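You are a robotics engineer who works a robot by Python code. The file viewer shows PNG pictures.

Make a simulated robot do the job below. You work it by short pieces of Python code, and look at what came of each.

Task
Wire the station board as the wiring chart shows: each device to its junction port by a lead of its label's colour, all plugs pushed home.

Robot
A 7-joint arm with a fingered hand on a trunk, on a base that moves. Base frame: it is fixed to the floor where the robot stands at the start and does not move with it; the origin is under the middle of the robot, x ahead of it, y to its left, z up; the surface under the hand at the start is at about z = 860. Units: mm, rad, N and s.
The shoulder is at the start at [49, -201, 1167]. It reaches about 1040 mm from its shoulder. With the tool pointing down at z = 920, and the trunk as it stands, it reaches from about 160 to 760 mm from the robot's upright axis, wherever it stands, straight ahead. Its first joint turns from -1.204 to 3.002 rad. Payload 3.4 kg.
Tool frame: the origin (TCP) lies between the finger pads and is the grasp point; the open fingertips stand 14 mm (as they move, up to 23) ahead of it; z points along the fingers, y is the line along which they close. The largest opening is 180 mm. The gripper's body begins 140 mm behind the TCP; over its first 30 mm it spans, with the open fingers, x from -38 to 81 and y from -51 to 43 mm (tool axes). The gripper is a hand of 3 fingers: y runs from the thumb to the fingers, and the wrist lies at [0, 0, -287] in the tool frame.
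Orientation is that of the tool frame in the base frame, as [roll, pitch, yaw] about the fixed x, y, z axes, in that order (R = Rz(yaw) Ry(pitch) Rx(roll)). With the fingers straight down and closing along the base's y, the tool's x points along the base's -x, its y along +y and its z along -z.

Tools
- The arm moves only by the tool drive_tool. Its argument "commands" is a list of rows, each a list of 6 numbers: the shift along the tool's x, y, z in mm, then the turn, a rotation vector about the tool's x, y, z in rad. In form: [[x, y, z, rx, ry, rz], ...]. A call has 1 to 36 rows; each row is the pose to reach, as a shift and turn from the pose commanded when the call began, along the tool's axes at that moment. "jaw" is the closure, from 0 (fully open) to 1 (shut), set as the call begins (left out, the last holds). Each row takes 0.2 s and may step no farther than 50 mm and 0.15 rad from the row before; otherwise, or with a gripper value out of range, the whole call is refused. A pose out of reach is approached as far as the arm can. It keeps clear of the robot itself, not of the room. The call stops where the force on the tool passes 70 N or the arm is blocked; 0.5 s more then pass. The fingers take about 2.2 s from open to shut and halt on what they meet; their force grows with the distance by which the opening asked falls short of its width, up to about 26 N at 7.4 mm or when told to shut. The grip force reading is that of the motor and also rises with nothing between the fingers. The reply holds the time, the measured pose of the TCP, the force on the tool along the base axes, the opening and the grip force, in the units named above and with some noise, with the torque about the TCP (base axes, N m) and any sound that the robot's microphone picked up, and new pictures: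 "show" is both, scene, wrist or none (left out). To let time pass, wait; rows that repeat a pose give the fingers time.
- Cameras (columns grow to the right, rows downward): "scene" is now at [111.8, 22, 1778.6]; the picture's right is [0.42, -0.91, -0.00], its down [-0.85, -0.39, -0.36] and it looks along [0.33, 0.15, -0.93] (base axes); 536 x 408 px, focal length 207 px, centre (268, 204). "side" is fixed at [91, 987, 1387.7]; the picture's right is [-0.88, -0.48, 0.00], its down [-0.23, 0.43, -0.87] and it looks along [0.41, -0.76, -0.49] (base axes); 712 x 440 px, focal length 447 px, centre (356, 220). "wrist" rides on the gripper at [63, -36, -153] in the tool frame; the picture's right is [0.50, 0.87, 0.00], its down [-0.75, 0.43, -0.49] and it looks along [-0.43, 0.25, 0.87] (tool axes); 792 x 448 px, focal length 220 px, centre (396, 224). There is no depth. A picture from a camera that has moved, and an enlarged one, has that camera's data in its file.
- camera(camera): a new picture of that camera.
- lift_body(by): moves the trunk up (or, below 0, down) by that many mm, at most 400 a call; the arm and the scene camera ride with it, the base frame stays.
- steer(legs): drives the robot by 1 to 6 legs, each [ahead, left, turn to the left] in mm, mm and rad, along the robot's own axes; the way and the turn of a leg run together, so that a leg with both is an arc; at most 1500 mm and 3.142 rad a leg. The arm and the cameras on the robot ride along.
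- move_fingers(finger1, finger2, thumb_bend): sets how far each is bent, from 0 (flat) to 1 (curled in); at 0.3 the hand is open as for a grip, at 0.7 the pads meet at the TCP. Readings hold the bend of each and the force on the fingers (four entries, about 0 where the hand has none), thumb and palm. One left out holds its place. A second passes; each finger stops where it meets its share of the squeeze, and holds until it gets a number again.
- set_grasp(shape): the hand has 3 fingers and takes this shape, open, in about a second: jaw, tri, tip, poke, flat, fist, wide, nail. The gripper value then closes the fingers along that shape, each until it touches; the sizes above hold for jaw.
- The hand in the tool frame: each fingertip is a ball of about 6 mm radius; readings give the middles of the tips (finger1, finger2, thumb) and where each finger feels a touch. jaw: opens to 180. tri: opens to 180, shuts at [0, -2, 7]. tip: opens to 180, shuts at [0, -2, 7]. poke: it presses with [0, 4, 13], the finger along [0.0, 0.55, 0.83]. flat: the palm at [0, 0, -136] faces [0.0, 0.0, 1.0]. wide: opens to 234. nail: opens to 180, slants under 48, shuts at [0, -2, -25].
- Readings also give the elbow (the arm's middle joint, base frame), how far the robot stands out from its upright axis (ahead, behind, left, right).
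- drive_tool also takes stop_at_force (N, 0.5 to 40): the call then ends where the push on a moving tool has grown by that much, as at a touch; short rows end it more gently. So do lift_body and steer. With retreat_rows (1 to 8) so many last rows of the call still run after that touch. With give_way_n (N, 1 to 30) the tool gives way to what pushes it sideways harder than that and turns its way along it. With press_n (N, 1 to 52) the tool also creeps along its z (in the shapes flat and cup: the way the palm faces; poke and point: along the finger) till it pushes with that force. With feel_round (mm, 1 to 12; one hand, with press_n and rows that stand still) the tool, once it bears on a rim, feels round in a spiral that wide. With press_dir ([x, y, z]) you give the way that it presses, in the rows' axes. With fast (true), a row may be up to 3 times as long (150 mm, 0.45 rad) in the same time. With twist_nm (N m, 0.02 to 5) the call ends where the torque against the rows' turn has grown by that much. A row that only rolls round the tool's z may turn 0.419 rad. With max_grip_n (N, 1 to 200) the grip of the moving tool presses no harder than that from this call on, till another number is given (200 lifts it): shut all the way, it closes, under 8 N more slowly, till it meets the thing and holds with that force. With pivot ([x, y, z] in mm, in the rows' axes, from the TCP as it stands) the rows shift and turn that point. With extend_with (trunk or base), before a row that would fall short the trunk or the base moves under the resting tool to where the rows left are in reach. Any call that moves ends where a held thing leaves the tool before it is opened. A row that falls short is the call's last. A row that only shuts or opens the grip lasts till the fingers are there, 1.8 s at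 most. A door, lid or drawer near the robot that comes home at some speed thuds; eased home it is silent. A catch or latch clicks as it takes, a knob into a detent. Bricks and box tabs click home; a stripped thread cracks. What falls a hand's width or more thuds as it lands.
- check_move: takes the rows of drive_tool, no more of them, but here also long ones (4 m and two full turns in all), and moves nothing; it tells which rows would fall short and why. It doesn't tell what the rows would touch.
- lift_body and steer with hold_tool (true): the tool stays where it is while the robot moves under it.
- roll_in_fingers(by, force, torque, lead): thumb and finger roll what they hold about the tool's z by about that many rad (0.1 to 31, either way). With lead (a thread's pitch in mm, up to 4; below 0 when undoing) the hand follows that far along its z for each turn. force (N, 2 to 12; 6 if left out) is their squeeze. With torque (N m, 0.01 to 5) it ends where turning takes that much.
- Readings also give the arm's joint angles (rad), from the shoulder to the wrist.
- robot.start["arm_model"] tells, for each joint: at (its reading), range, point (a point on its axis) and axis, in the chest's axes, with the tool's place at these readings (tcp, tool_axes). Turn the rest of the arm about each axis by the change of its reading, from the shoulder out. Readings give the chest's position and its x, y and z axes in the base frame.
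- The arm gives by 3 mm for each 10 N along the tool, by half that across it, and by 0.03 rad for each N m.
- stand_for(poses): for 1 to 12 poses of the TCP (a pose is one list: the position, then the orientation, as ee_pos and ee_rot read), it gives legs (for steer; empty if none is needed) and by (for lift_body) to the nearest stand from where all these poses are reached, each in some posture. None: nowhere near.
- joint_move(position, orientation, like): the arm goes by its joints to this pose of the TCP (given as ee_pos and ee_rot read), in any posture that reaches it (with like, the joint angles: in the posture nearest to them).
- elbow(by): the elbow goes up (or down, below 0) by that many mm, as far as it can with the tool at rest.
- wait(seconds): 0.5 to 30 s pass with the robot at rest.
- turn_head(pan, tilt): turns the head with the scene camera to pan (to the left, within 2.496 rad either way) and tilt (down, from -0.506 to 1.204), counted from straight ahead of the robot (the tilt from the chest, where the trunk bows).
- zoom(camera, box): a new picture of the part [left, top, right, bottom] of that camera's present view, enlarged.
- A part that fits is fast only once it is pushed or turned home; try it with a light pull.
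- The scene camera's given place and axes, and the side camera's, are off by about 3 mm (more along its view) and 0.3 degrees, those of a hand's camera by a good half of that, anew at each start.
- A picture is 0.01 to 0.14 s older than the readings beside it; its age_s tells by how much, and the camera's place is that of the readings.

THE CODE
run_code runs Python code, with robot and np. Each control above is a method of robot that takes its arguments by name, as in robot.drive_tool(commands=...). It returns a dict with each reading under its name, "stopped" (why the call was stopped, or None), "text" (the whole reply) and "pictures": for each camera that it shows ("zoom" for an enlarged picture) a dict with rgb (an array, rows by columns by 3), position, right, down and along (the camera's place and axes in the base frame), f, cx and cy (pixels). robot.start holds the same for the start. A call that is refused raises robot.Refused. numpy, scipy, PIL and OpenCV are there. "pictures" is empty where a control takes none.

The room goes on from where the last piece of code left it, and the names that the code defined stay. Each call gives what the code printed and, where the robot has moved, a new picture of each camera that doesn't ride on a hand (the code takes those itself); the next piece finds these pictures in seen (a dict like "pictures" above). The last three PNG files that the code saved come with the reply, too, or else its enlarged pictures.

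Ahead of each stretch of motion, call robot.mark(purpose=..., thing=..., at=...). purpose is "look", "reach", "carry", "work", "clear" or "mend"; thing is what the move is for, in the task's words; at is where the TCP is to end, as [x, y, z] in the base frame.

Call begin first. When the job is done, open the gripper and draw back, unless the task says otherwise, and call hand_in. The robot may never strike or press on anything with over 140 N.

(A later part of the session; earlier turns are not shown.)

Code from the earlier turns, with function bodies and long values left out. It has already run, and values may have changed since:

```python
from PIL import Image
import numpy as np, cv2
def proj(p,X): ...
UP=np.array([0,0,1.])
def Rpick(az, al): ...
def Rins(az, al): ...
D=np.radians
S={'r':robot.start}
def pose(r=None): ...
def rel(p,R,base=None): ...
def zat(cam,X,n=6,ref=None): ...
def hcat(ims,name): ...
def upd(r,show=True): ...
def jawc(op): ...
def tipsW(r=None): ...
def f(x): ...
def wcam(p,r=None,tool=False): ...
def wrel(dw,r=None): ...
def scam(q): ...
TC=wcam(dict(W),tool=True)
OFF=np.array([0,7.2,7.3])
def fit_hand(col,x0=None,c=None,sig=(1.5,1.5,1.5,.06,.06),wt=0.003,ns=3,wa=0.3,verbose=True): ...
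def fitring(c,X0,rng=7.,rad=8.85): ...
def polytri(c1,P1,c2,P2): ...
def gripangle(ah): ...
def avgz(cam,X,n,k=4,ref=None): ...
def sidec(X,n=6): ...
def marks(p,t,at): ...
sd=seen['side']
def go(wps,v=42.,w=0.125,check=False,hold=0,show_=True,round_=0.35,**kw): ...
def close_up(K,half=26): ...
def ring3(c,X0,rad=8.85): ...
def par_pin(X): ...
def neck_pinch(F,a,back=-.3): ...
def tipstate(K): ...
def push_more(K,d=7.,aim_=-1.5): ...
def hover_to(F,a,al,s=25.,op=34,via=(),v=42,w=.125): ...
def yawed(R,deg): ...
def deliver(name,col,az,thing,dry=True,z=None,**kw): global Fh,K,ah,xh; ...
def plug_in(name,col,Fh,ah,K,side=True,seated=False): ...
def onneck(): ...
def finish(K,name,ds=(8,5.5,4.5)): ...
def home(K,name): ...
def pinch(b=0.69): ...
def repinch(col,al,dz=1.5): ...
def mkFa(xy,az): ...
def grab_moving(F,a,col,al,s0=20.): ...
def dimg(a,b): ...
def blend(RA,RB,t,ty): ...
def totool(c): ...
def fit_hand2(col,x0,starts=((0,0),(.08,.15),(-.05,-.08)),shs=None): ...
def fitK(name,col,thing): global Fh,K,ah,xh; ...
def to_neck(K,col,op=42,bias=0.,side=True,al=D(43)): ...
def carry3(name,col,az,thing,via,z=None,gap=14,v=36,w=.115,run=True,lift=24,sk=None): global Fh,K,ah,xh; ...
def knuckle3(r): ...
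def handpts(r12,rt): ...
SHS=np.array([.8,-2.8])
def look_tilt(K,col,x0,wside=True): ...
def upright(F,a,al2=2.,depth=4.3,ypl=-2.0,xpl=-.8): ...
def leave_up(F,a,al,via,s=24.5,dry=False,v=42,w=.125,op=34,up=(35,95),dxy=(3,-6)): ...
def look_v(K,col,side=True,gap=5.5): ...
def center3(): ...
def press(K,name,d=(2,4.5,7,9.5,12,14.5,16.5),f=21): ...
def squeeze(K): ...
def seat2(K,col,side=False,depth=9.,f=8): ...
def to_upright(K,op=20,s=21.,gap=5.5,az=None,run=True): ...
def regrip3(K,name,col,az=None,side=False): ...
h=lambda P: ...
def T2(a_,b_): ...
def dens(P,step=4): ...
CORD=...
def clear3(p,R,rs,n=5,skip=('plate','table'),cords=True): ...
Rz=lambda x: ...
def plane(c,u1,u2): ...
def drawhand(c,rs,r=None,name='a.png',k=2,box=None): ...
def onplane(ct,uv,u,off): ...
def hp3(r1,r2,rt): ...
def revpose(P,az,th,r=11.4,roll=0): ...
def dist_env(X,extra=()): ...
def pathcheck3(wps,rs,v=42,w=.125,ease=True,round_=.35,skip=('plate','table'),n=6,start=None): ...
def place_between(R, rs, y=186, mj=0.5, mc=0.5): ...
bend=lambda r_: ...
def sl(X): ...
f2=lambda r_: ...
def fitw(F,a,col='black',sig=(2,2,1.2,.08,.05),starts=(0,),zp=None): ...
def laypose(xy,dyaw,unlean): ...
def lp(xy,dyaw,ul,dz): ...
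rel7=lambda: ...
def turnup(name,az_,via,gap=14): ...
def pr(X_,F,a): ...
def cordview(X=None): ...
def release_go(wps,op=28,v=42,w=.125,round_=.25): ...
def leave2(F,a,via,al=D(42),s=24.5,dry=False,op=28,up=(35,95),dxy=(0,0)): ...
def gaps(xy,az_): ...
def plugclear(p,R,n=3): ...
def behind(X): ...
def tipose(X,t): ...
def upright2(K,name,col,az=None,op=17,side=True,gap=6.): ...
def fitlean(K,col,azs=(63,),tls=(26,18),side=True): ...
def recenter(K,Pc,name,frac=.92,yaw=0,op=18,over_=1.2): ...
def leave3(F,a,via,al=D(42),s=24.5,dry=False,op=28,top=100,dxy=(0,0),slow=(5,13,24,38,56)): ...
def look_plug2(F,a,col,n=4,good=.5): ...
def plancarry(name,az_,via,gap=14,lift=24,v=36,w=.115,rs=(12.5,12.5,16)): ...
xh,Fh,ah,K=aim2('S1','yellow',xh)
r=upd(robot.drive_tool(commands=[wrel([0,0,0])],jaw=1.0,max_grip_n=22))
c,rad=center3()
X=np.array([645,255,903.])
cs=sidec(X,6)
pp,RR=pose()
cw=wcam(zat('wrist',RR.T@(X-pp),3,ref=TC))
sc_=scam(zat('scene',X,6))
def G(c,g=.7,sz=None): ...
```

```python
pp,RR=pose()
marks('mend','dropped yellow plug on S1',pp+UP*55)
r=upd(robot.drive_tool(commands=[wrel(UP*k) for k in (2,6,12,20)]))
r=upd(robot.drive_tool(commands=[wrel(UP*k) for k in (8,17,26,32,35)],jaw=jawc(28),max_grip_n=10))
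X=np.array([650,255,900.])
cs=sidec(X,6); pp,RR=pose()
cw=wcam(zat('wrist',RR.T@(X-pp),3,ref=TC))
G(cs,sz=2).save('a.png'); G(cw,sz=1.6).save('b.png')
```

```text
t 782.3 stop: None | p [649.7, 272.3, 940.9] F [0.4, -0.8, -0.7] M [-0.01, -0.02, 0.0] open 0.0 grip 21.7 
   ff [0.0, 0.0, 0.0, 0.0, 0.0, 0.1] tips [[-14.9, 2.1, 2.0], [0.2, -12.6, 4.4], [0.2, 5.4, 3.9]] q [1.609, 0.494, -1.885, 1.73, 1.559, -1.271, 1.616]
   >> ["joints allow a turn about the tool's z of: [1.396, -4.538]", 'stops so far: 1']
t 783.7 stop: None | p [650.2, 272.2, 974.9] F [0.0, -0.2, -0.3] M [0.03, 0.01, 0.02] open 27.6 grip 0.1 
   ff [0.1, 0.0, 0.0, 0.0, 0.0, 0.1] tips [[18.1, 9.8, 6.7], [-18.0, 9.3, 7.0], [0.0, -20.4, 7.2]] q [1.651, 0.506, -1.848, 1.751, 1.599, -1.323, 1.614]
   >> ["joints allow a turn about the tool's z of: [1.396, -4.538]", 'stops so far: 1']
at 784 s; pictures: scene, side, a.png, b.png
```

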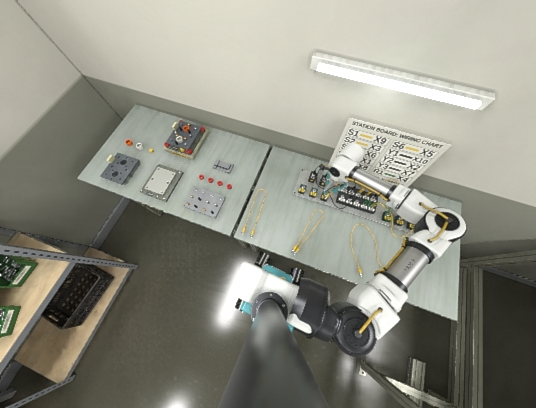

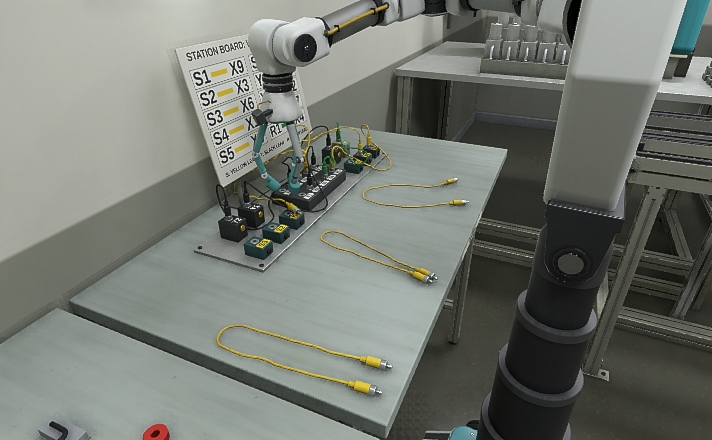

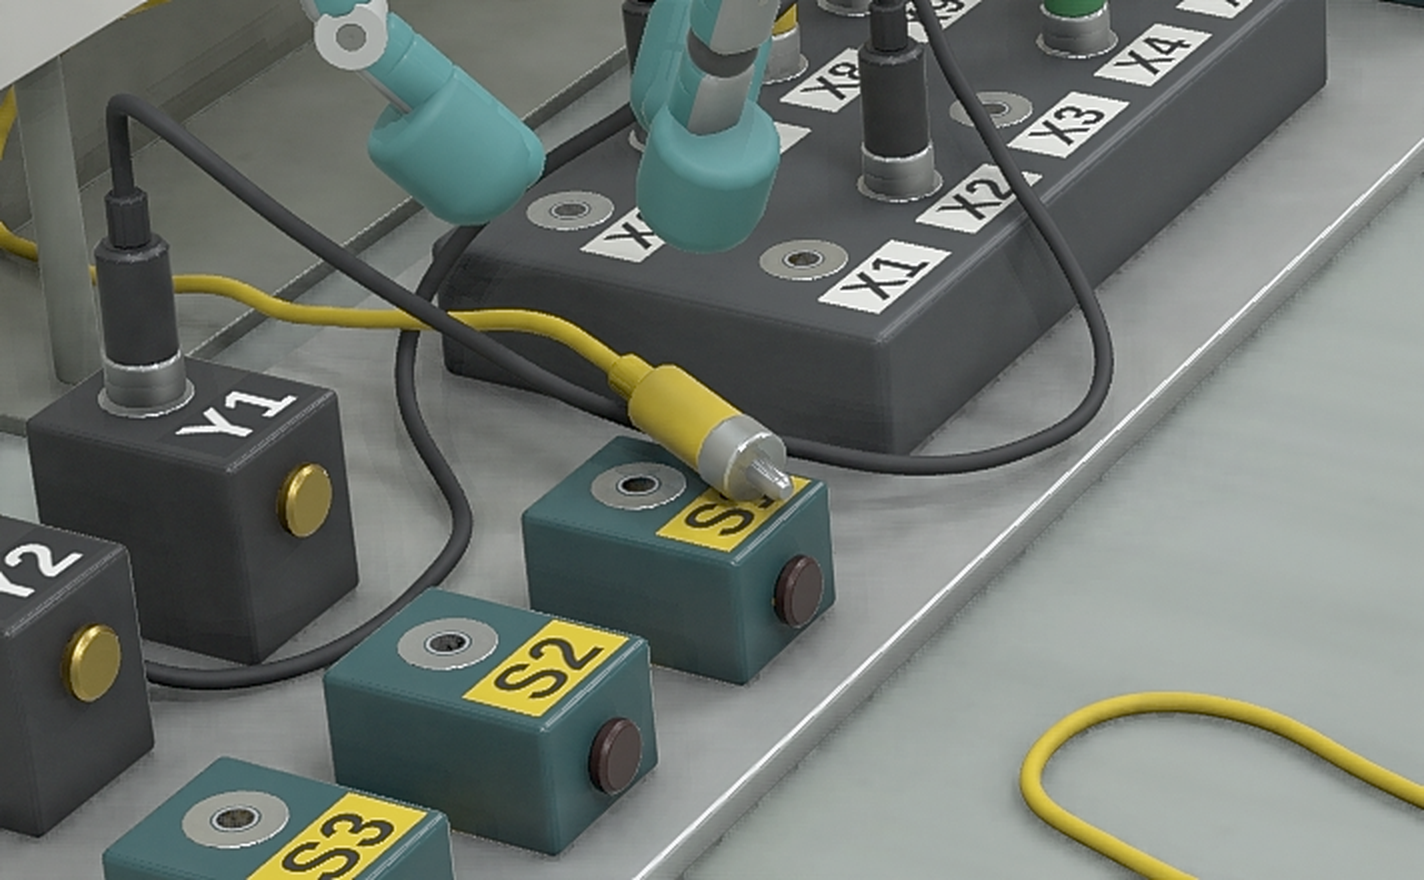

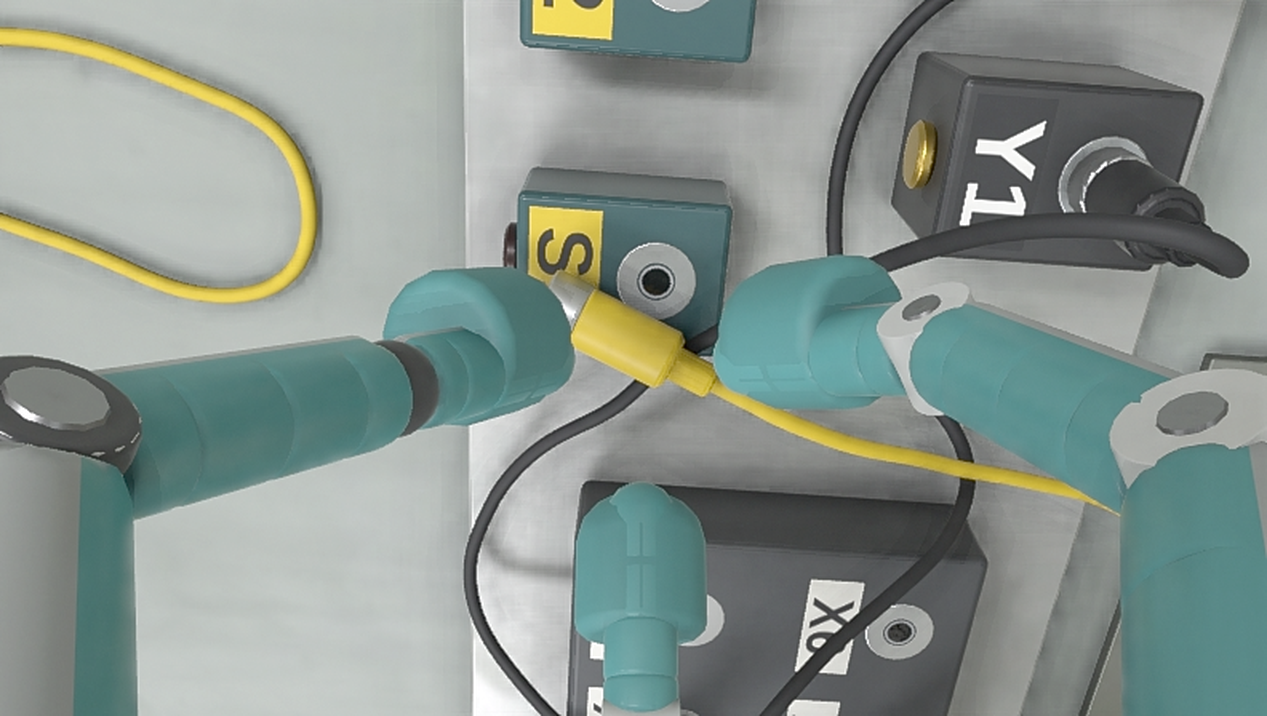

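```python
a0=np.array([np.cos(D(335)),np.sin(D(335)),0.03]); F0=np.array([635,266,903.])
F,a=fitw(F0,a0,'yellow',sig=(3,3,1.5,.1,.06),starts=(0,-8,8))
print(F,a,OFF)
for al_ in (20,25,30,35,42):
    for s_ in (24.5,):
        P=F+s_*a; R=Rpick(np.arctan2(-a[1],-a[0]),D(al_)); p=P+UP*.7-R@OFF
        print(al_,clear3(p,R,(15.8,)*3,6), robot.check_move(commands=[[float(x) for x in rel(p,R)]])['text'][:60])
```

```text
mid [664.9 256.7 902.2] az/el [167.4 357.4] sc [0.9, 0.83, 0.83]
[649.25 260.17 902.9 ] [ 0.97 -0.22 -0.04] [0.  7.2 7.3]
20 [(-177.1, 'chart', 'wrist'), (-90.6, 'wall', 'wrist'), (-23.2, 'post', 'palm'), (-5.5, 'J', 'f2_6'), (-4.9, 'Y1', 'f1_12'), (3.6, 'S1', 'f1_0')] would fall short: row 1 (row 1: the arm is stretched; short 
25 [(-162.6, 'chart', 'wrist'), (-80.5, 'wall', 'wrist'), (-27.8, 'post', 'palm'), (-4.7, 'Y1', 'f1_11'), (-3.1, 'J', 'f2_5'), (3.6, 'S1', 'f1_0')] would fall short: row 1 (row 1: the arm is stretched; short 
30 [(-146.3, 'chart', 'wrist'), (-68.4, 'wall', 'wrist'), (-31.9, 'post', 'palm'), (-3.9, 'Y1', 'f1_8'), (-0.5, 'J', 'f2_5'), (-0.0, 'cX2@92', 'f2_10')] would fall short: row 1 (row 1: the arm is stretched; short 
35 [(-128.6, 'chart', 'wrist'), (-54.4, 'wall', 'wrist'), (-29.7, 'post', 'palm'), (-3.5, 'cX2@88', 'f2_10'), (-3.4, 'Y1', 'f1_7'), (0.5, 'cY1@108', 'th_3')] would fall short: row 1 (row 1: the arm is stretched; short 
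42 [(-101.3, 'chart', 'wrist'), (-31.9, 'wall', 'wrist'), (-14.7, 'post', 'palm'), (-6.9, 'cX2@84', 'f2_10'), (-3.0, 'Y1', 'f1_5'), (-3.0, 'cY1@112', 'th_3')] would fall short: row 1 (row 1: the arm is stretched; short 
at 784 s; pictures: scene, side, a.png
```

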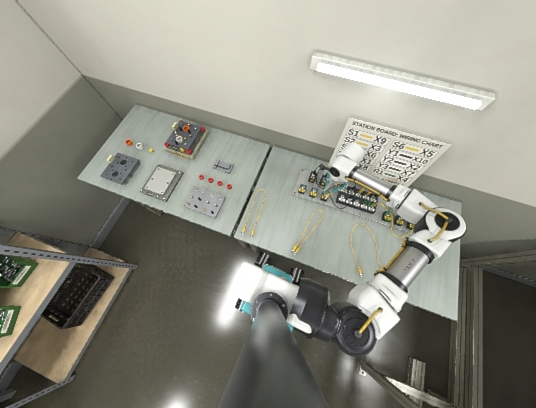

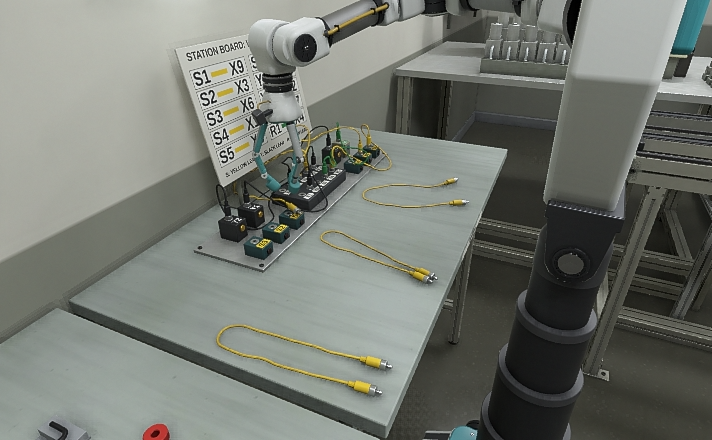

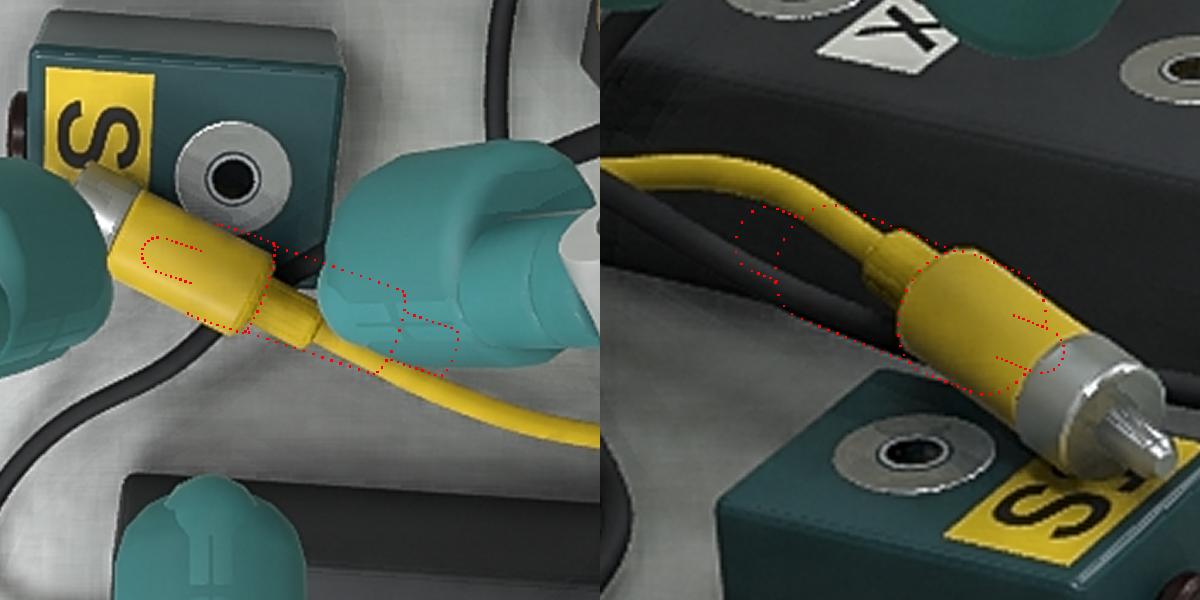

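```python
a0=np.array([np.cos(D(333)),np.sin(D(333)),0.0]); F0=np.array([634,267,903.])
F,a=fitw(F0,a0,'yellow',sig=(1,1,.6,.04,.03),starts=(0,),zp=903.)
```

```text
mid [652.8 261.4 903.2] az/el [158.8   0.1] sc [0.79]
at 784 s; pictures: a.png
```

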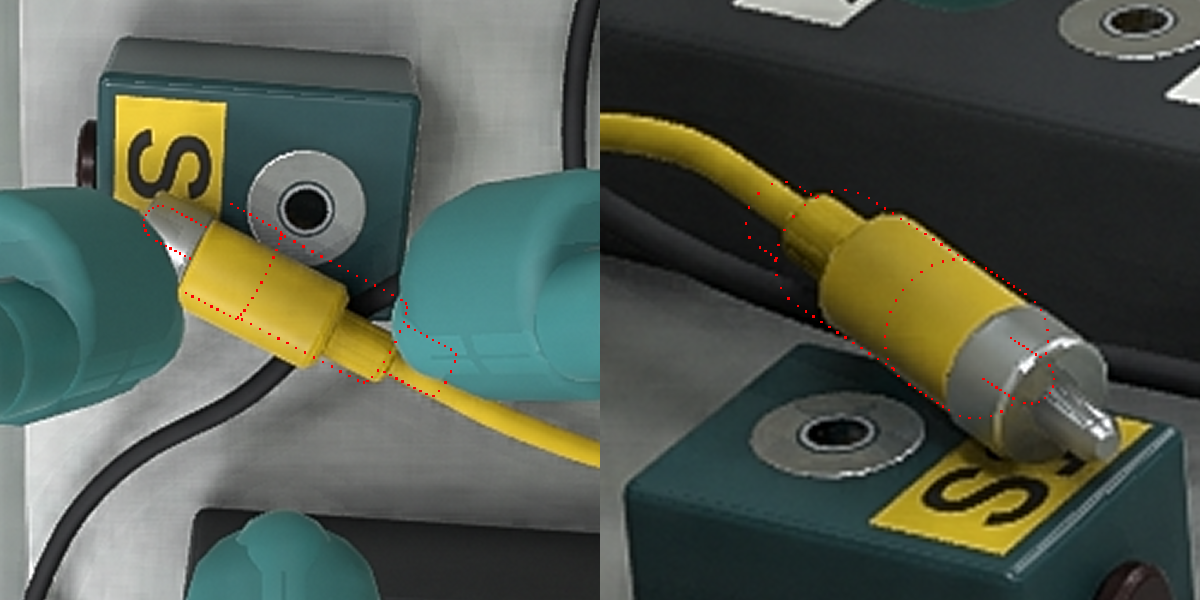

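```python
a0=np.array([np.cos(D(333)),np.sin(D(333)),0.0]); F0=np.array([628.5,269,903.])
F,a=fitw(F0,a0,'yellow',sig=(1,1,.6,.04,.03),starts=(0,),zp=903.)
print(F,a)
Fl,al_l=F.copy(),a.copy()
for al_ in (50,55,60,65,70,75):
    P=F+24.5*a; R=Rpick(np.arctan2(-a[1],-a[0]),D(al_)); p=P+UP*.7-R@OFF
    print(al_,clear3(p,R,(15.8,)*3,6), robot.check_move(commands=[[float(x) for x in rel(p,R)]])['text'][:60])
```

```text
mid [643.9 265.3 905.2] az/el [163.    8.3] sc [0.99]
[628.73 269.96 902.85] [ 0.95 -0.29  0.14]
50 [(-40.9, 'chart', 'wrist'), (2.0, 'cX9@168', 'f2_9'), (3.0, 'cX2@56', 'f2_13'), (5.2, 'plugY1', 'f1_13'), (5.9, 'S1', 'f1_0'), (8.1, 'cY1@0', 'f1_13')] would fall short: row 1 (row 1: the arm is stretched; short 
55 [(-19.3, 'chart', 'wrist'), (-0.5, 'cX9@172', 'f2_8'), (5.9, 'S1', 'f1_0'), (7.7, 'plugY1', 'f1_13'), (7.8, 'cY1@4', 'f1_13'), (8.2, 'cX2@56', 'f2_12')] every row is in reach
fingertips at the last pose, as now be
60 [(-2.1, 'cX9@176', 'f2_8'), (3.4, 'chart', 'wrist'), (3.7, 'cY1@36', 'f1_13'), (6.0, 'S1', 'f1_0'), (11.8, 'plugY1', 'f1_13'), (13.4, 'cX2@52', 'f2_12')] every row is in reach
fingertips at the last pose, as now be
65 [(-3.2, 'cX9@180', 'f2_7'), (-2.3, 'cY1@40', 'f1_13'), (6.1, 'S1', 'f1_0'), (16.8, 'plugY1', 'f1_13'), (18.9, 'cX2@52', 'f2_12'), (19.8, 'Y1', 'f1_5')] every row is in reach
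fingertips at the last pose, as now be
70 [(-7.1, 'cY1@40', 'f1_13'), (-3.7, 'cX9@188', 'f2_6'), (6.1, 'S1', 'f1_0'), (22.4, 'Y1', 'f1_5'), (22.4, 'plugY1', 'f1_13'), (24.6, 'cX2@48', 'f2_12')] every row is in reach
fingertips at the last pose, as now be
75 [(-8.1, 'cY1@48', 'f1_12'), (-4.8, 'cX9@188', 'f2_6'), (6.2, 'S1', 'f1_0'), (25.0, 'Y1', 'f1_5'), (27.0, 'J', 'f2_4'), (27.9, 'plugY1', 'f1_12')] every row is in reach
fingertips at the last pose, as now be
at 784 s; pictures: scene, side, a.png
```

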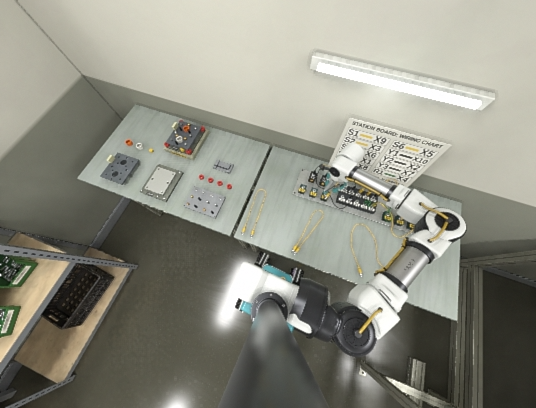

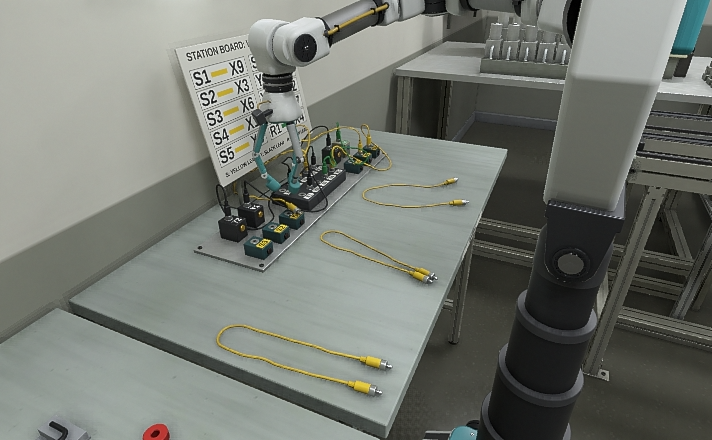

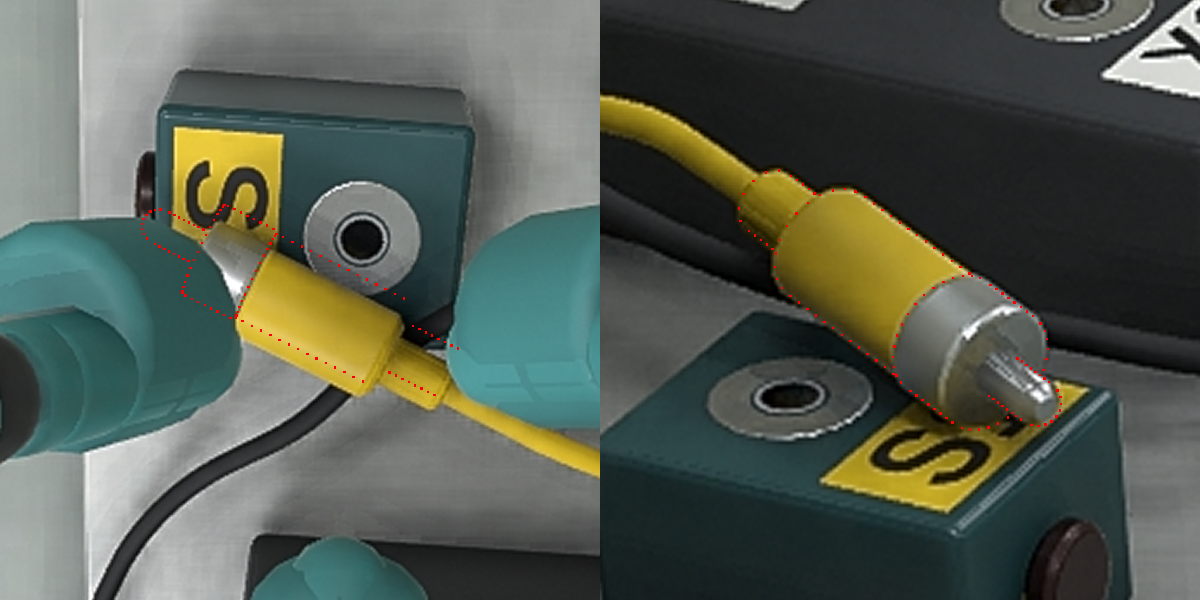

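```python
pp,RR=pose()
ck=wcam(avgz('wrist',RR.T@(K-pp),6,k=2,ref=TC)); K1,s1=fitring(ck,K,6); K3,rad,n=ring3(ck,K1); print(K1,K3,rad,n)
cs=zat('side',K,6,ref=sd); Ks,s2=fitring(cs,K1,6); d=Ks-K1; print(Ks,s2,d@cs['right'],d@cs['down'])
SHS0=SHS.copy(); SHS=np.array([d@cs['right'],d@cs['down']])
a0=np.array([np.cos(D(336)),np.sin(D(336)),0.08]); F0=np.array([629,266.5,903.])
F,a=fitw(F0,a0,'yellow',sig=(1,1,.6,.04,.03),starts=(0,4),zp=903.3)
print(F,a)
```

```text
[652.33 272.47 895.5 ] [654.78 279.36 895.5 ] 15.332837745493851 15
[654.73 270.67 895.5 ] 1.087924599647522 -1.2541799999999743 -1.3451399999999996
mid [642.9 263.  905.7] az/el [163.7   8.8] sc [1.08, 1.08]
[627.72 267.46 903.21] [ 0.95 -0.28  0.15]
at 784 s; pictures: a.png
```

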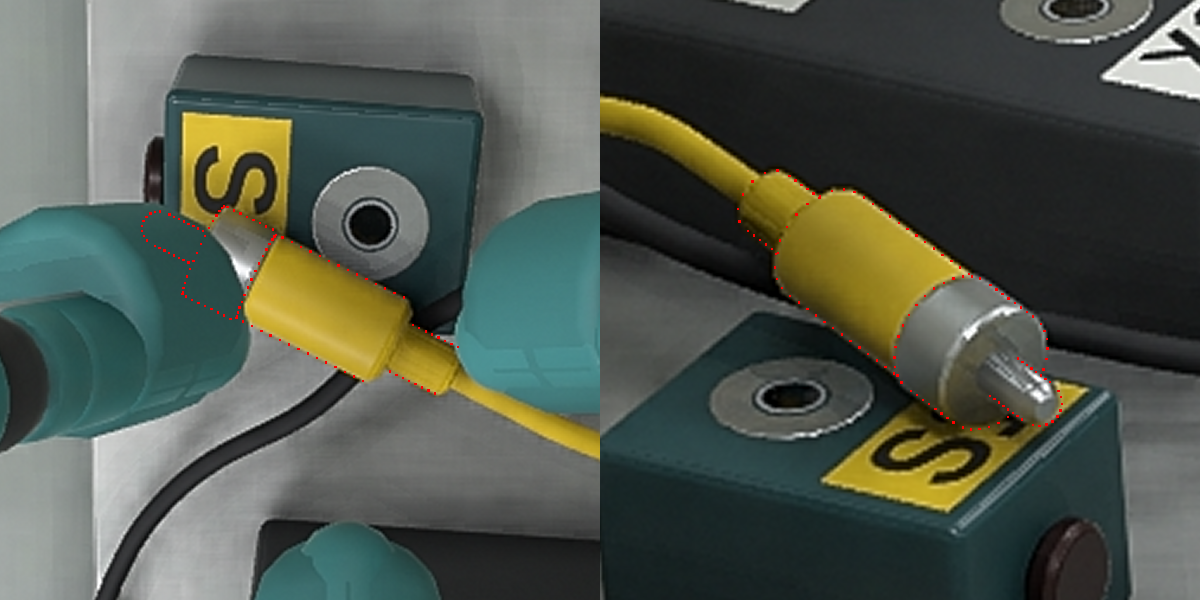

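```python
Fl,al_l=F.copy(),a.copy()
print(np.round(CORD['cY1']).tolist()); print(np.round(CORD['cX9']).tolist())
cw=wcam(robot.camera(camera='wrist')['pictures']['wrist']); cs=sidec(np.array([720,230,930.]),4)
from PIL import ImageDraw
def ov(c,sz,keys):
    im=G(c,sz=sz); d=ImageDraw.Draw(im)
    for k in keys:
        uv=proj(c,np.array(CORD[k],float))*sz
        d.line([tuple(u) for u in uv],fill=(255,0,0),width=1)
    return im
ov(cw,2,['cY1','cX9','cX2']).save('a.png'); ov(cs,2,['cY1','cX9','cX2']).save('b.png')
```

```text
[[734, 311, 954], [733, 311, 968], [724, 309, 974], [704, 297, 968], [679, 273, 955], [660, 259, 943], [640, 234, 928], [620, 205, 905]]
[[740, 69, 941], [742, 75, 960], [738, 95, 966], [722, 130, 958], [695, 170, 945], [672, 205, 938], [640, 235, 932], [612, 240, 915], [585, 220, 885], [555, 202, 863]]
at 784 s; pictures: a.png, b.png
```

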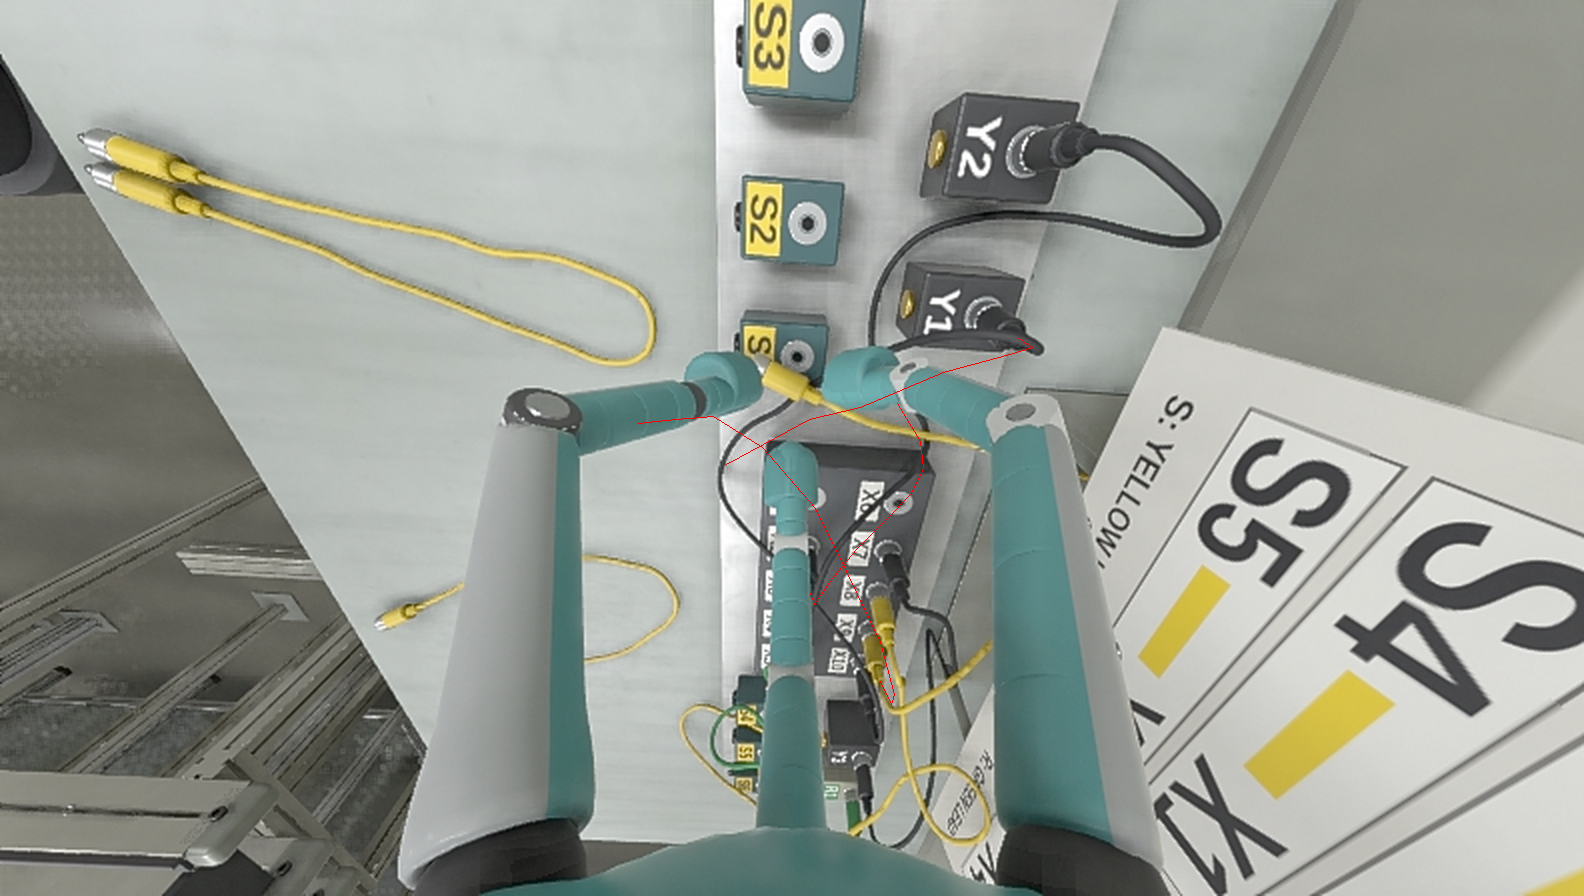

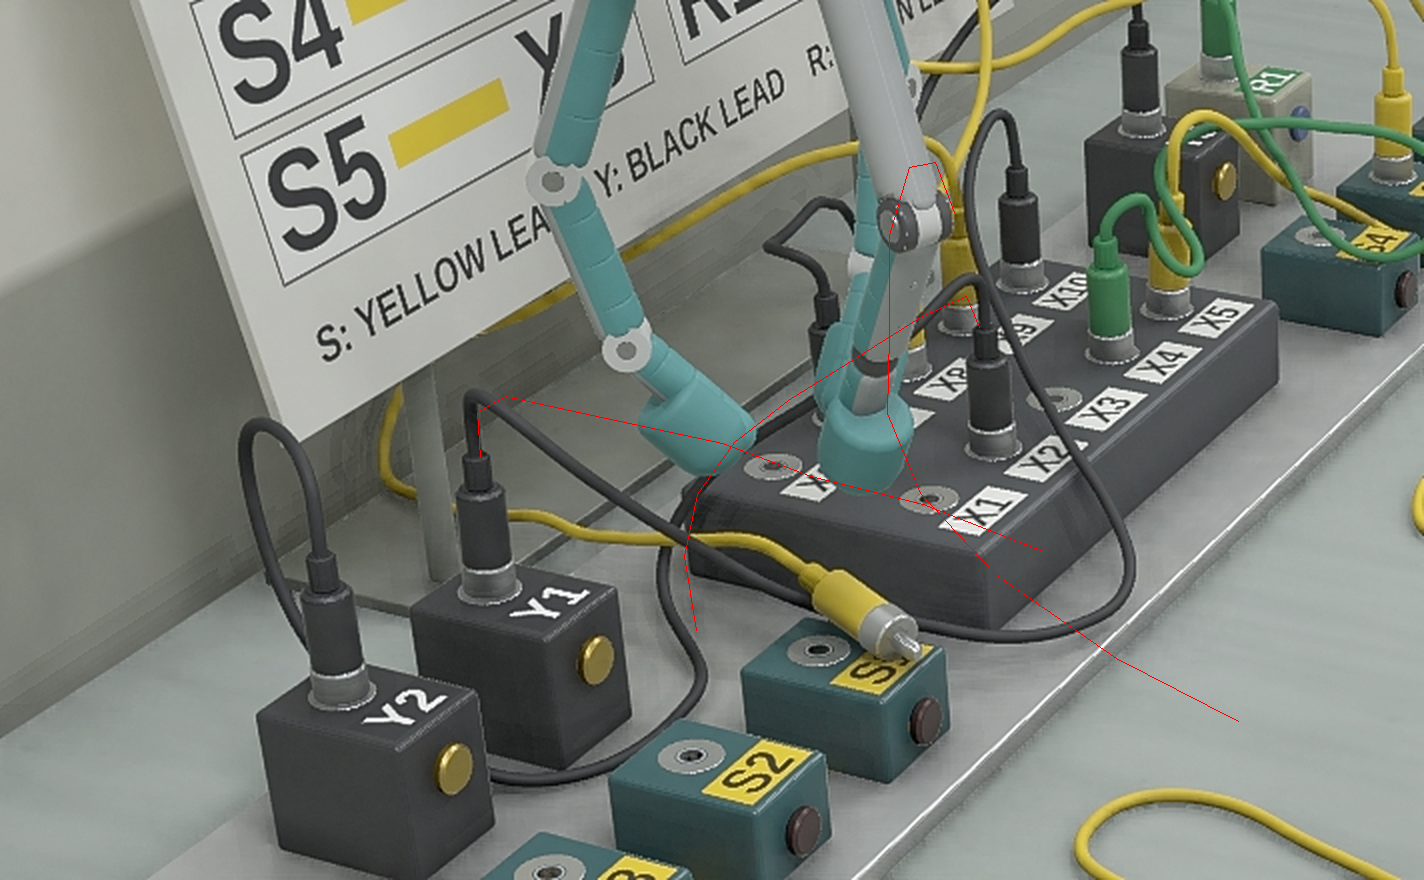

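```python
h=lambda L:[(u/2,v/2) for u,v in L]
o=polytri(cw,h([(1000,335),(960,335),(920,340),(895,348),(790,403),(750,425),(724,460),(728,510)]),cs,h([(472,395),(520,420),(600,480),(680,535),(750,575),(810,603),(930,630),(1020,637),(1090,622),(1128,575),(1110,510)]))
o=polytri(cw,h([(830,408),(870,428),(920,436),(970,444)]),cs,h([(800,570),(770,550),(735,539),(680,540),(610,538),(570,525),(510,513)]))
```

```text
(500.0, 167.5) [[717.9, 314.3, 972.0, -0.0]]
(480.0, 167.5) [[707.3, 310.6, 963.9, -0.0]]
(460.0, 170.0) [[697.0, 304.0, 952.1, -0.0]]
(447.5, 174.0) [[690.5, 297.0, 942.6, -0.2]]
(395.0, 201.5) [[652.1, 244.1, 892.7, -0.0]]
(375.0, 212.5) [[630.1, 221.4, 882.2, -0.2]]
(362.0, 230.0) [[615.0, 189.2, 874.7, -0.1]]
(364.0, 255.0) [[621.8, 160.2, 890.2, -0.1]]
(415.0, 204.0) [[673.5, 250.0, 905.9, -0.4]]
(435.0, 214.0) [[698.5, 240.1, 903.6, 0.1]]
(460.0, 218.0) [[731.1, 235.2, 895.1, 0.2]]
(485.0, 222.0) [[766.9, 230.0, 886.0, 0.2]]
at 784 s; pictures: none, as the robot has not moved
```

```python
CORD['cY1']=np.array([[734,311,954],[733,311,968],[727,313,975],[718,314,972],[707,310.6,964],[697,304,952],[690.5,297,942.6],[675,275,915],[660,255,898],[652,244,893],[630,221,882],[615,189,875],[622,160,890]],float)
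CORD['cX9']=np.array([[740,69,941],[742,72,962],[755,85,968],[790,130,945],[830,170,910],[840,200,885],[800,225,880],[767,230,886],[731,235,895],[698,240,904],[680,247,906]],float)
def Pk(al_,s_=25.,dz=.5):
    P=Fl+s_*al_l; R=Rpick(np.arctan2(-al_l[1],-al_l[0]),D(al_)); return P+UP*dz-R@OFF,R
for al_ in (60,62,64,66):
    p,R=Pk(al_); print(al_,clear3(p,R,(15.8,15.8,20),6), robot.check_move(commands=[[float(x) for x in rel(p,R)]])['text'][:25])
    ain=D(al_-8.8); ah_=np.array([0,np.sin(ain),-np.cos(ain)]); Fh_=np.array([0,6.2,8.5])-25*ah_
    for lean in (0,6,10):
        R2=Rins(D(158),ain-D(lean)); p2=K+UP*(-3.5)-R2@(Fh_-9.5*ah_)
        print('   seat lean',lean,clear3(p2,R2,(12.5,12.5,19),3,skip=()))
```

```text
60 [(-5.0, 'cY1@104', 'f1_4'), (3.6, 'chart', 'wrist'), (6.5, 'S1', 'f1_0'), (12.3, 'cX2@52', 'f2_12'), (13.4, 'plugY1', 'f1_13'), (17.9, 'Y1', 'f1_6')] every row is in reach
fin
   seat lean 0 [(6.8, 'S1', 'th_0'), (13.9, 'cY1@112', 'f1_0'), (25.3, 'S2', 'th_4')]
   seat lean 6 [(8.5, 'S1', 'th_0'), (10.6, 'cY1@112', 'f1_0'), (28.5, 'S2', 'th_4')]
   seat lean 10 [(8.4, 'cY1@108', 'f1_0'), (9.5, 'S1', 'th_0'), (28.3, 'cX9@380', 'f2_0')]
62 [(-5.2, 'cY1@104', 'f1_4'), (6.5, 'S1', 'f1_0'), (12.9, 'chart', 'wrist'), (14.5, 'cX2@52', 'f2_12'), (15.3, 'plugY1', 'f1_13'), (19.2, 'Y1', 'f1_6')] every row is in reach
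fin
   seat lean 0 [(6.2, 'S1', 'th_0'), (13.9, 'cY1@112', 'f1_0'), (24.4, 'S2', 'th_5')]
   seat lean 6 [(7.8, 'S1', 'th_0'), (10.7, 'cY1@112', 'f1_0'), (27.6, 'S2', 'th_5')]
   seat lean 10 [(8.5, 'cY1@108', 'f1_0'), (8.8, 'S1', 'th_0'), (28.3, 'cX9@380', 'f2_0')]
64 [(-5.3, 'cY1@104', 'f1_4'), (6.5, 'S1', 'f1_0'), (16.8, 'cX2@52', 'f2_12'), (17.3, 'plugY1', 'f1_13'), (20.3, 'Y1', 'f1_5'), (21.6, 'cX9@380', 'f2_2')] every row is in reach
fin
   seat lean 0 [(5.7, 'S1', 'th_0'), (13.9, 'cY1@112', 'f1_0'), (23.4, 'S2', 'th_5')]
   seat lean 6 [(7.2, 'S1', 'th_0'), (10.7, 'cY1@112', 'f1_0'), (26.4, 'S2', 'th_5')]
   seat lean 10 [(8.2, 'S1', 'th_0'), (8.5, 'cY1@108', 'f1_0'), (28.3, 'cX9@380', 'f2_0')]
66 [(-5.8, 'cY1@96', 'f1_5'), (6.5, 'S1', 'f1_0'), (19.1, 'cX2@48', 'f2_12'), (19.4, 'plugY1', 'f1_13'), (21.3, 'Y1', 'f1_5'), (21.9, 'cX9@380', 'f2_2')] every row is in reach
fin
   seat lean 0 [(5.1, 'S1', 'th_0'), (13.9, 'cY1@112', 'f1_0'), (22.5, 'S2', 'th_5')]
   seat lean 6 [(6.6, 'S1', 'th_0'), (10.7, 'cY1@112', 'f1_0'), (25.3, 'S2', 'th_5')]
   seat lean 10 [(7.5, 'S1', 'th_0'), (8.5, 'cY1@108', 'f1_0'), (27.5, 'S2', 'th_5')]
at 784 s; pictures: scene, side
```

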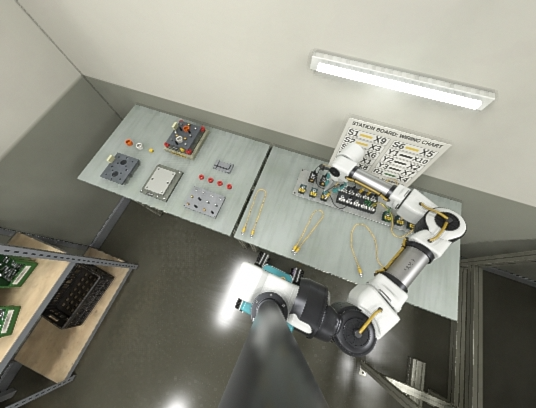

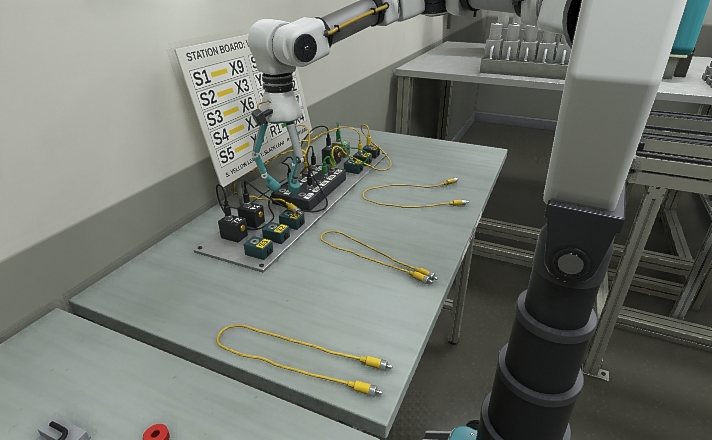

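```python
p,R=Pk(63); hv=p+R@np.array([0,-5,-20.]); pp,RR=pose()
wps=[(pp*.5+hv*.5+UP*4,blend(RR,R,.6,.6)),(hv,R)]
pathcheck3(wps,(20.3,)*3,v=16,w=.09)
marks('mend','pinch the dropped yellow plug on S1',p)
r=go(wps,v=16,w=.09)
r=upd(robot.move_fingers(finger1=bend(16.3),finger2=bend(16.3),thumb_bend=bend(21)))
F,a=fitw(Fl,al_l,'yellow',sig=(1,1,.6,.04,.03),starts=(0,3),zp=903.3); print(F,a)
```

```text
7 rows; [(-1.3, 'cY1@84', 'f1_4', 0.95), (17.4, 'chart', 'wrist', 0.95), (23.9, 'cX2@52', 'f2_9', 0.95), (24.5, 'plugY1', 'f1_10', 0.95), (25.6, 'S1', 'f1_0', 0.95), (27.0, 'cX9@380', 'f2_0', 0.95)] every row is in reach
t 785.6 stop: None | p [653.4, 258.5, 938.0] F [-0.3, -0.4, 0.3] M [0.01, -0.01, 0.01] open 27.6 grip 0.1 
   ff [0.0, 0.0, 0.0, 0.1, 0.1, 0.0] tips [[18.1, 9.8, 6.7], [-18.0, 9.3, 7.0], [0.0, -20.4, 7.2]] q [1.485, 0.318, -1.726, 1.091, 1.979, -1.604, 1.035]
   >> ["joints allow a turn about the tool's z of: [2.094, -4.014]", 'stops so far: 1']
t 786.4 stop: None | p [654.4, 259.0, 938.3] F [0.1, -0.5, 0.3] M [0.02, 0.01, 0.01] open 19.8 grip 0.0 
   ff [0.1, 0.0, 0.0, 0.1, 0.1, 0.0] tips [[15.1, 8.5, 7.1], [-15.2, 8.7, 6.9], [0.1, -22.4, 6.5]] q [1.484, 0.314, -1.726, 1.087, 1.979, -1.604, 1.035]
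   >> ['mean force: [-0.14, -0.27, -0.02]', 'stops so far: 1']
mid [643.8 261.7 905.7] az/el [163.5   8.7] sc [1.16, 1.15]
[628.6  266.23 903.26] [ 0.95 -0.28  0.15]
at 786 s; pictures: scene, side, a.png
```

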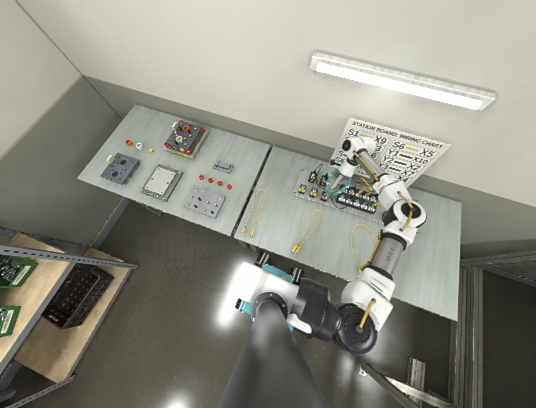

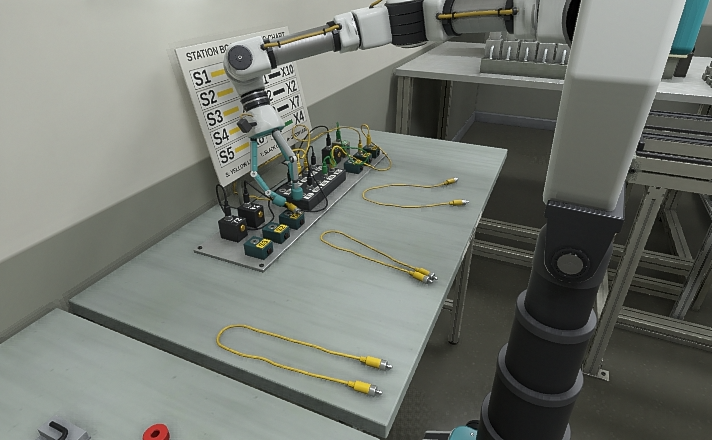

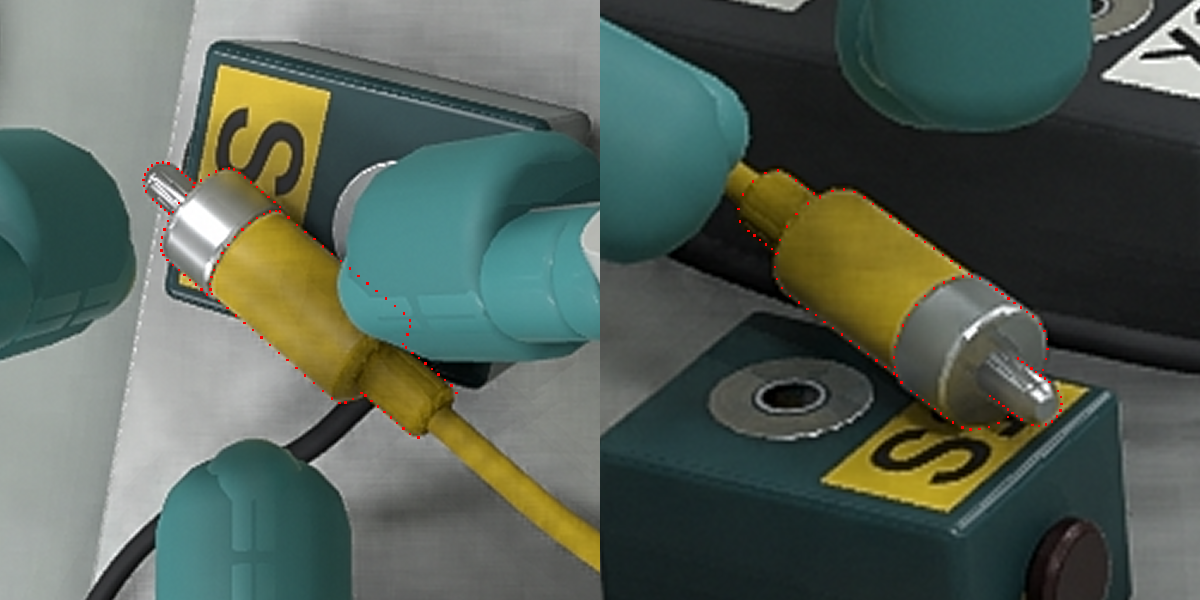

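```python
Fl,al_l=F.copy(),a.copy(); p,R=Pk(63,dz=-1.0); pp,RR=pose(); m=p+R@np.array([0,-2,-6.])
pts=[pp+(m-pp)*k for k in(.25,.55,.8,1)]+[m+(p-m)*k for k in(.4,.7,.9,1)]
r=upd(robot.drive_tool(commands=[[float(x) for x in rel(q,R)] for q in pts],stop_at_force=3))
F,a=fitw(Fl,al_l,'yellow',sig=(1,1,.6,.04,.04),starts=(0,3),zp=903.3); print(F,a)
T=tipsW(); mid=(T[0]+T[1])/2; v=mid-F; print('s',v@a,'perp',v-(v@a)*a, T.round(1))
```

```text
t 788.4 stop: None | p [649.0, 259.8, 916.2] F [0.4, -0.6, 0.6] M [0.01, -0.01, -0.01] open 19.8 grip 0.1 
   ff [0.0, 0.0, 0.0, 0.0, 0.0, 0.0] tips [[15.1, 8.5, 7.1], [-15.2, 8.7, 6.9], [0.1, -22.4, 6.5]] q [1.449, 0.311, -1.726, 1.077, 1.962, -1.583, 1.012]
   >> ["joints allow a turn about the tool's z of: [2.094, -4.014]", 'stops so far: 1']
mid [643.6 261.8 905.5] az/el [164.    8.6] sc [1.03, 1.02]
[628.37 266.14 903.15] [ 0.95 -0.27  0.15]
s 26.159838252404896 perp [ 0.03 -0.46 -1.03] [[657.3 273.1 906. ]
 [649.2 243.9 906.1]
 [627.  266.2 920.7]]
at 788 s; pictures: scene, side, a.png
```

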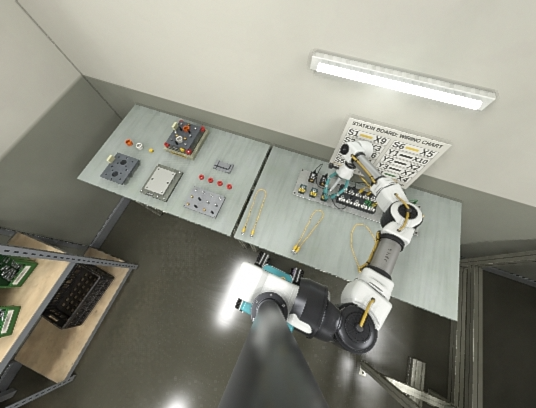

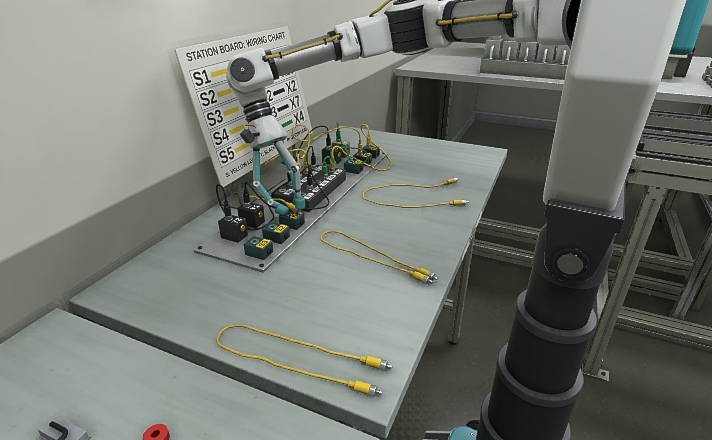

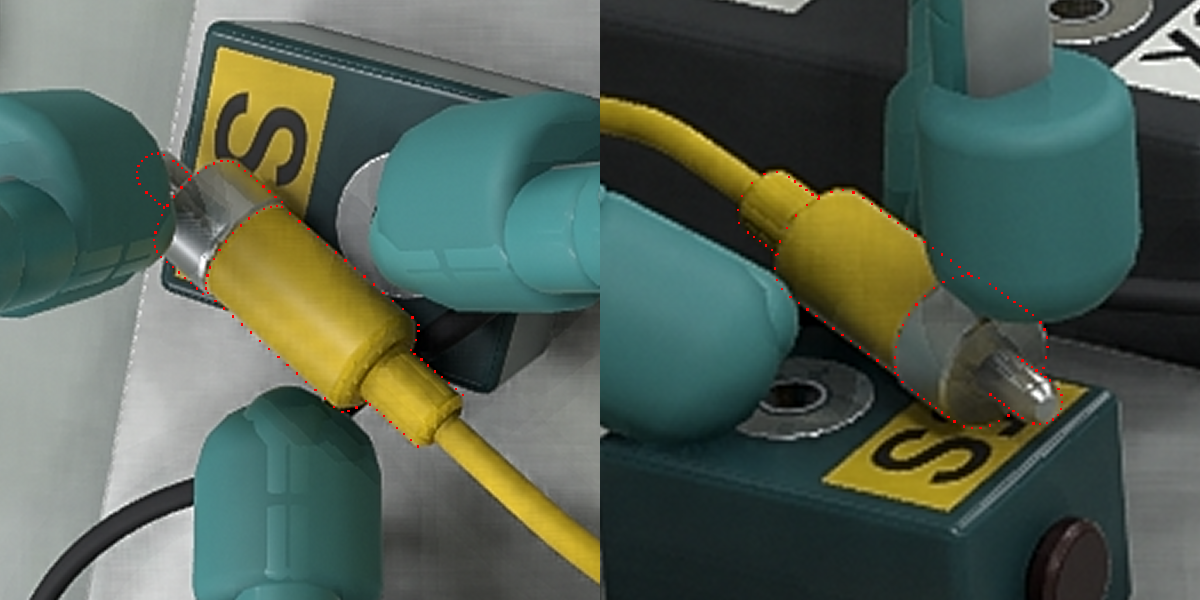

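```python
r=pinch(); xh,Fh,ah,c=fit_hand('yellow',x0=[0,6,9.5,0,D(54)],ns=3); ga=gripangle(ah); print('grip angle',ga)
F,a=fitw(F,a,'yellow',sig=(1,1,.6,.04,.04),starts=(0,3),zp=903.3); pp,RR=pose(); print(RR.T@(F-pp),RR.T@a,Fh,ah)
```

```text
t 789.5 stop: None | p [648.9, 259.7, 916.2] F [1.0, 0.1, 0.5] M [0.04, 0.0, -0.01] open 14.8 grip 5.1 
   ff [5.1, 4.9, 0.0, 0.0, 0.0, 0.0] tips [[11.3, 6.2, 9.0], [-10.6, 6.5, 8.5], [0.1, -22.4, 6.5]] q [1.449, 0.311, -1.726, 1.077, 1.962, -1.583, 1.012]
   >> ['mean force: [0.22, 0.06, 0.21]', 'touch: [[7.4, 5.9, 9.5], [-6.3, 6.7, 9.2], -]', 'stops so far: 1']
[[653.4, 270.2, 905.4], [647.8, 249.0, 905.6]]
hand fit [-0.7   3.77  9.96] yaw/al [-0.08 53.4 ] s_pinch 26.8 high -0.6 sc 0.490 tip [ -0.75 -23.12  29.93] others [([-4.0, 54.7], 0.359), ([-5.0, 51.7], 0.348)]
grip angle (6.3, 21.9)
mid [640.3 261.8 905.3] az/el [163.5   7.9] sc [0.96, 0.78]
[ -0.19 -15.94  22.91] [-0.01  0.82 -0.58] [ -0.74 -15.49  24.27] [ 0.   0.8 -0.6]
at 790 s; pictures: scene, side, a.png
```

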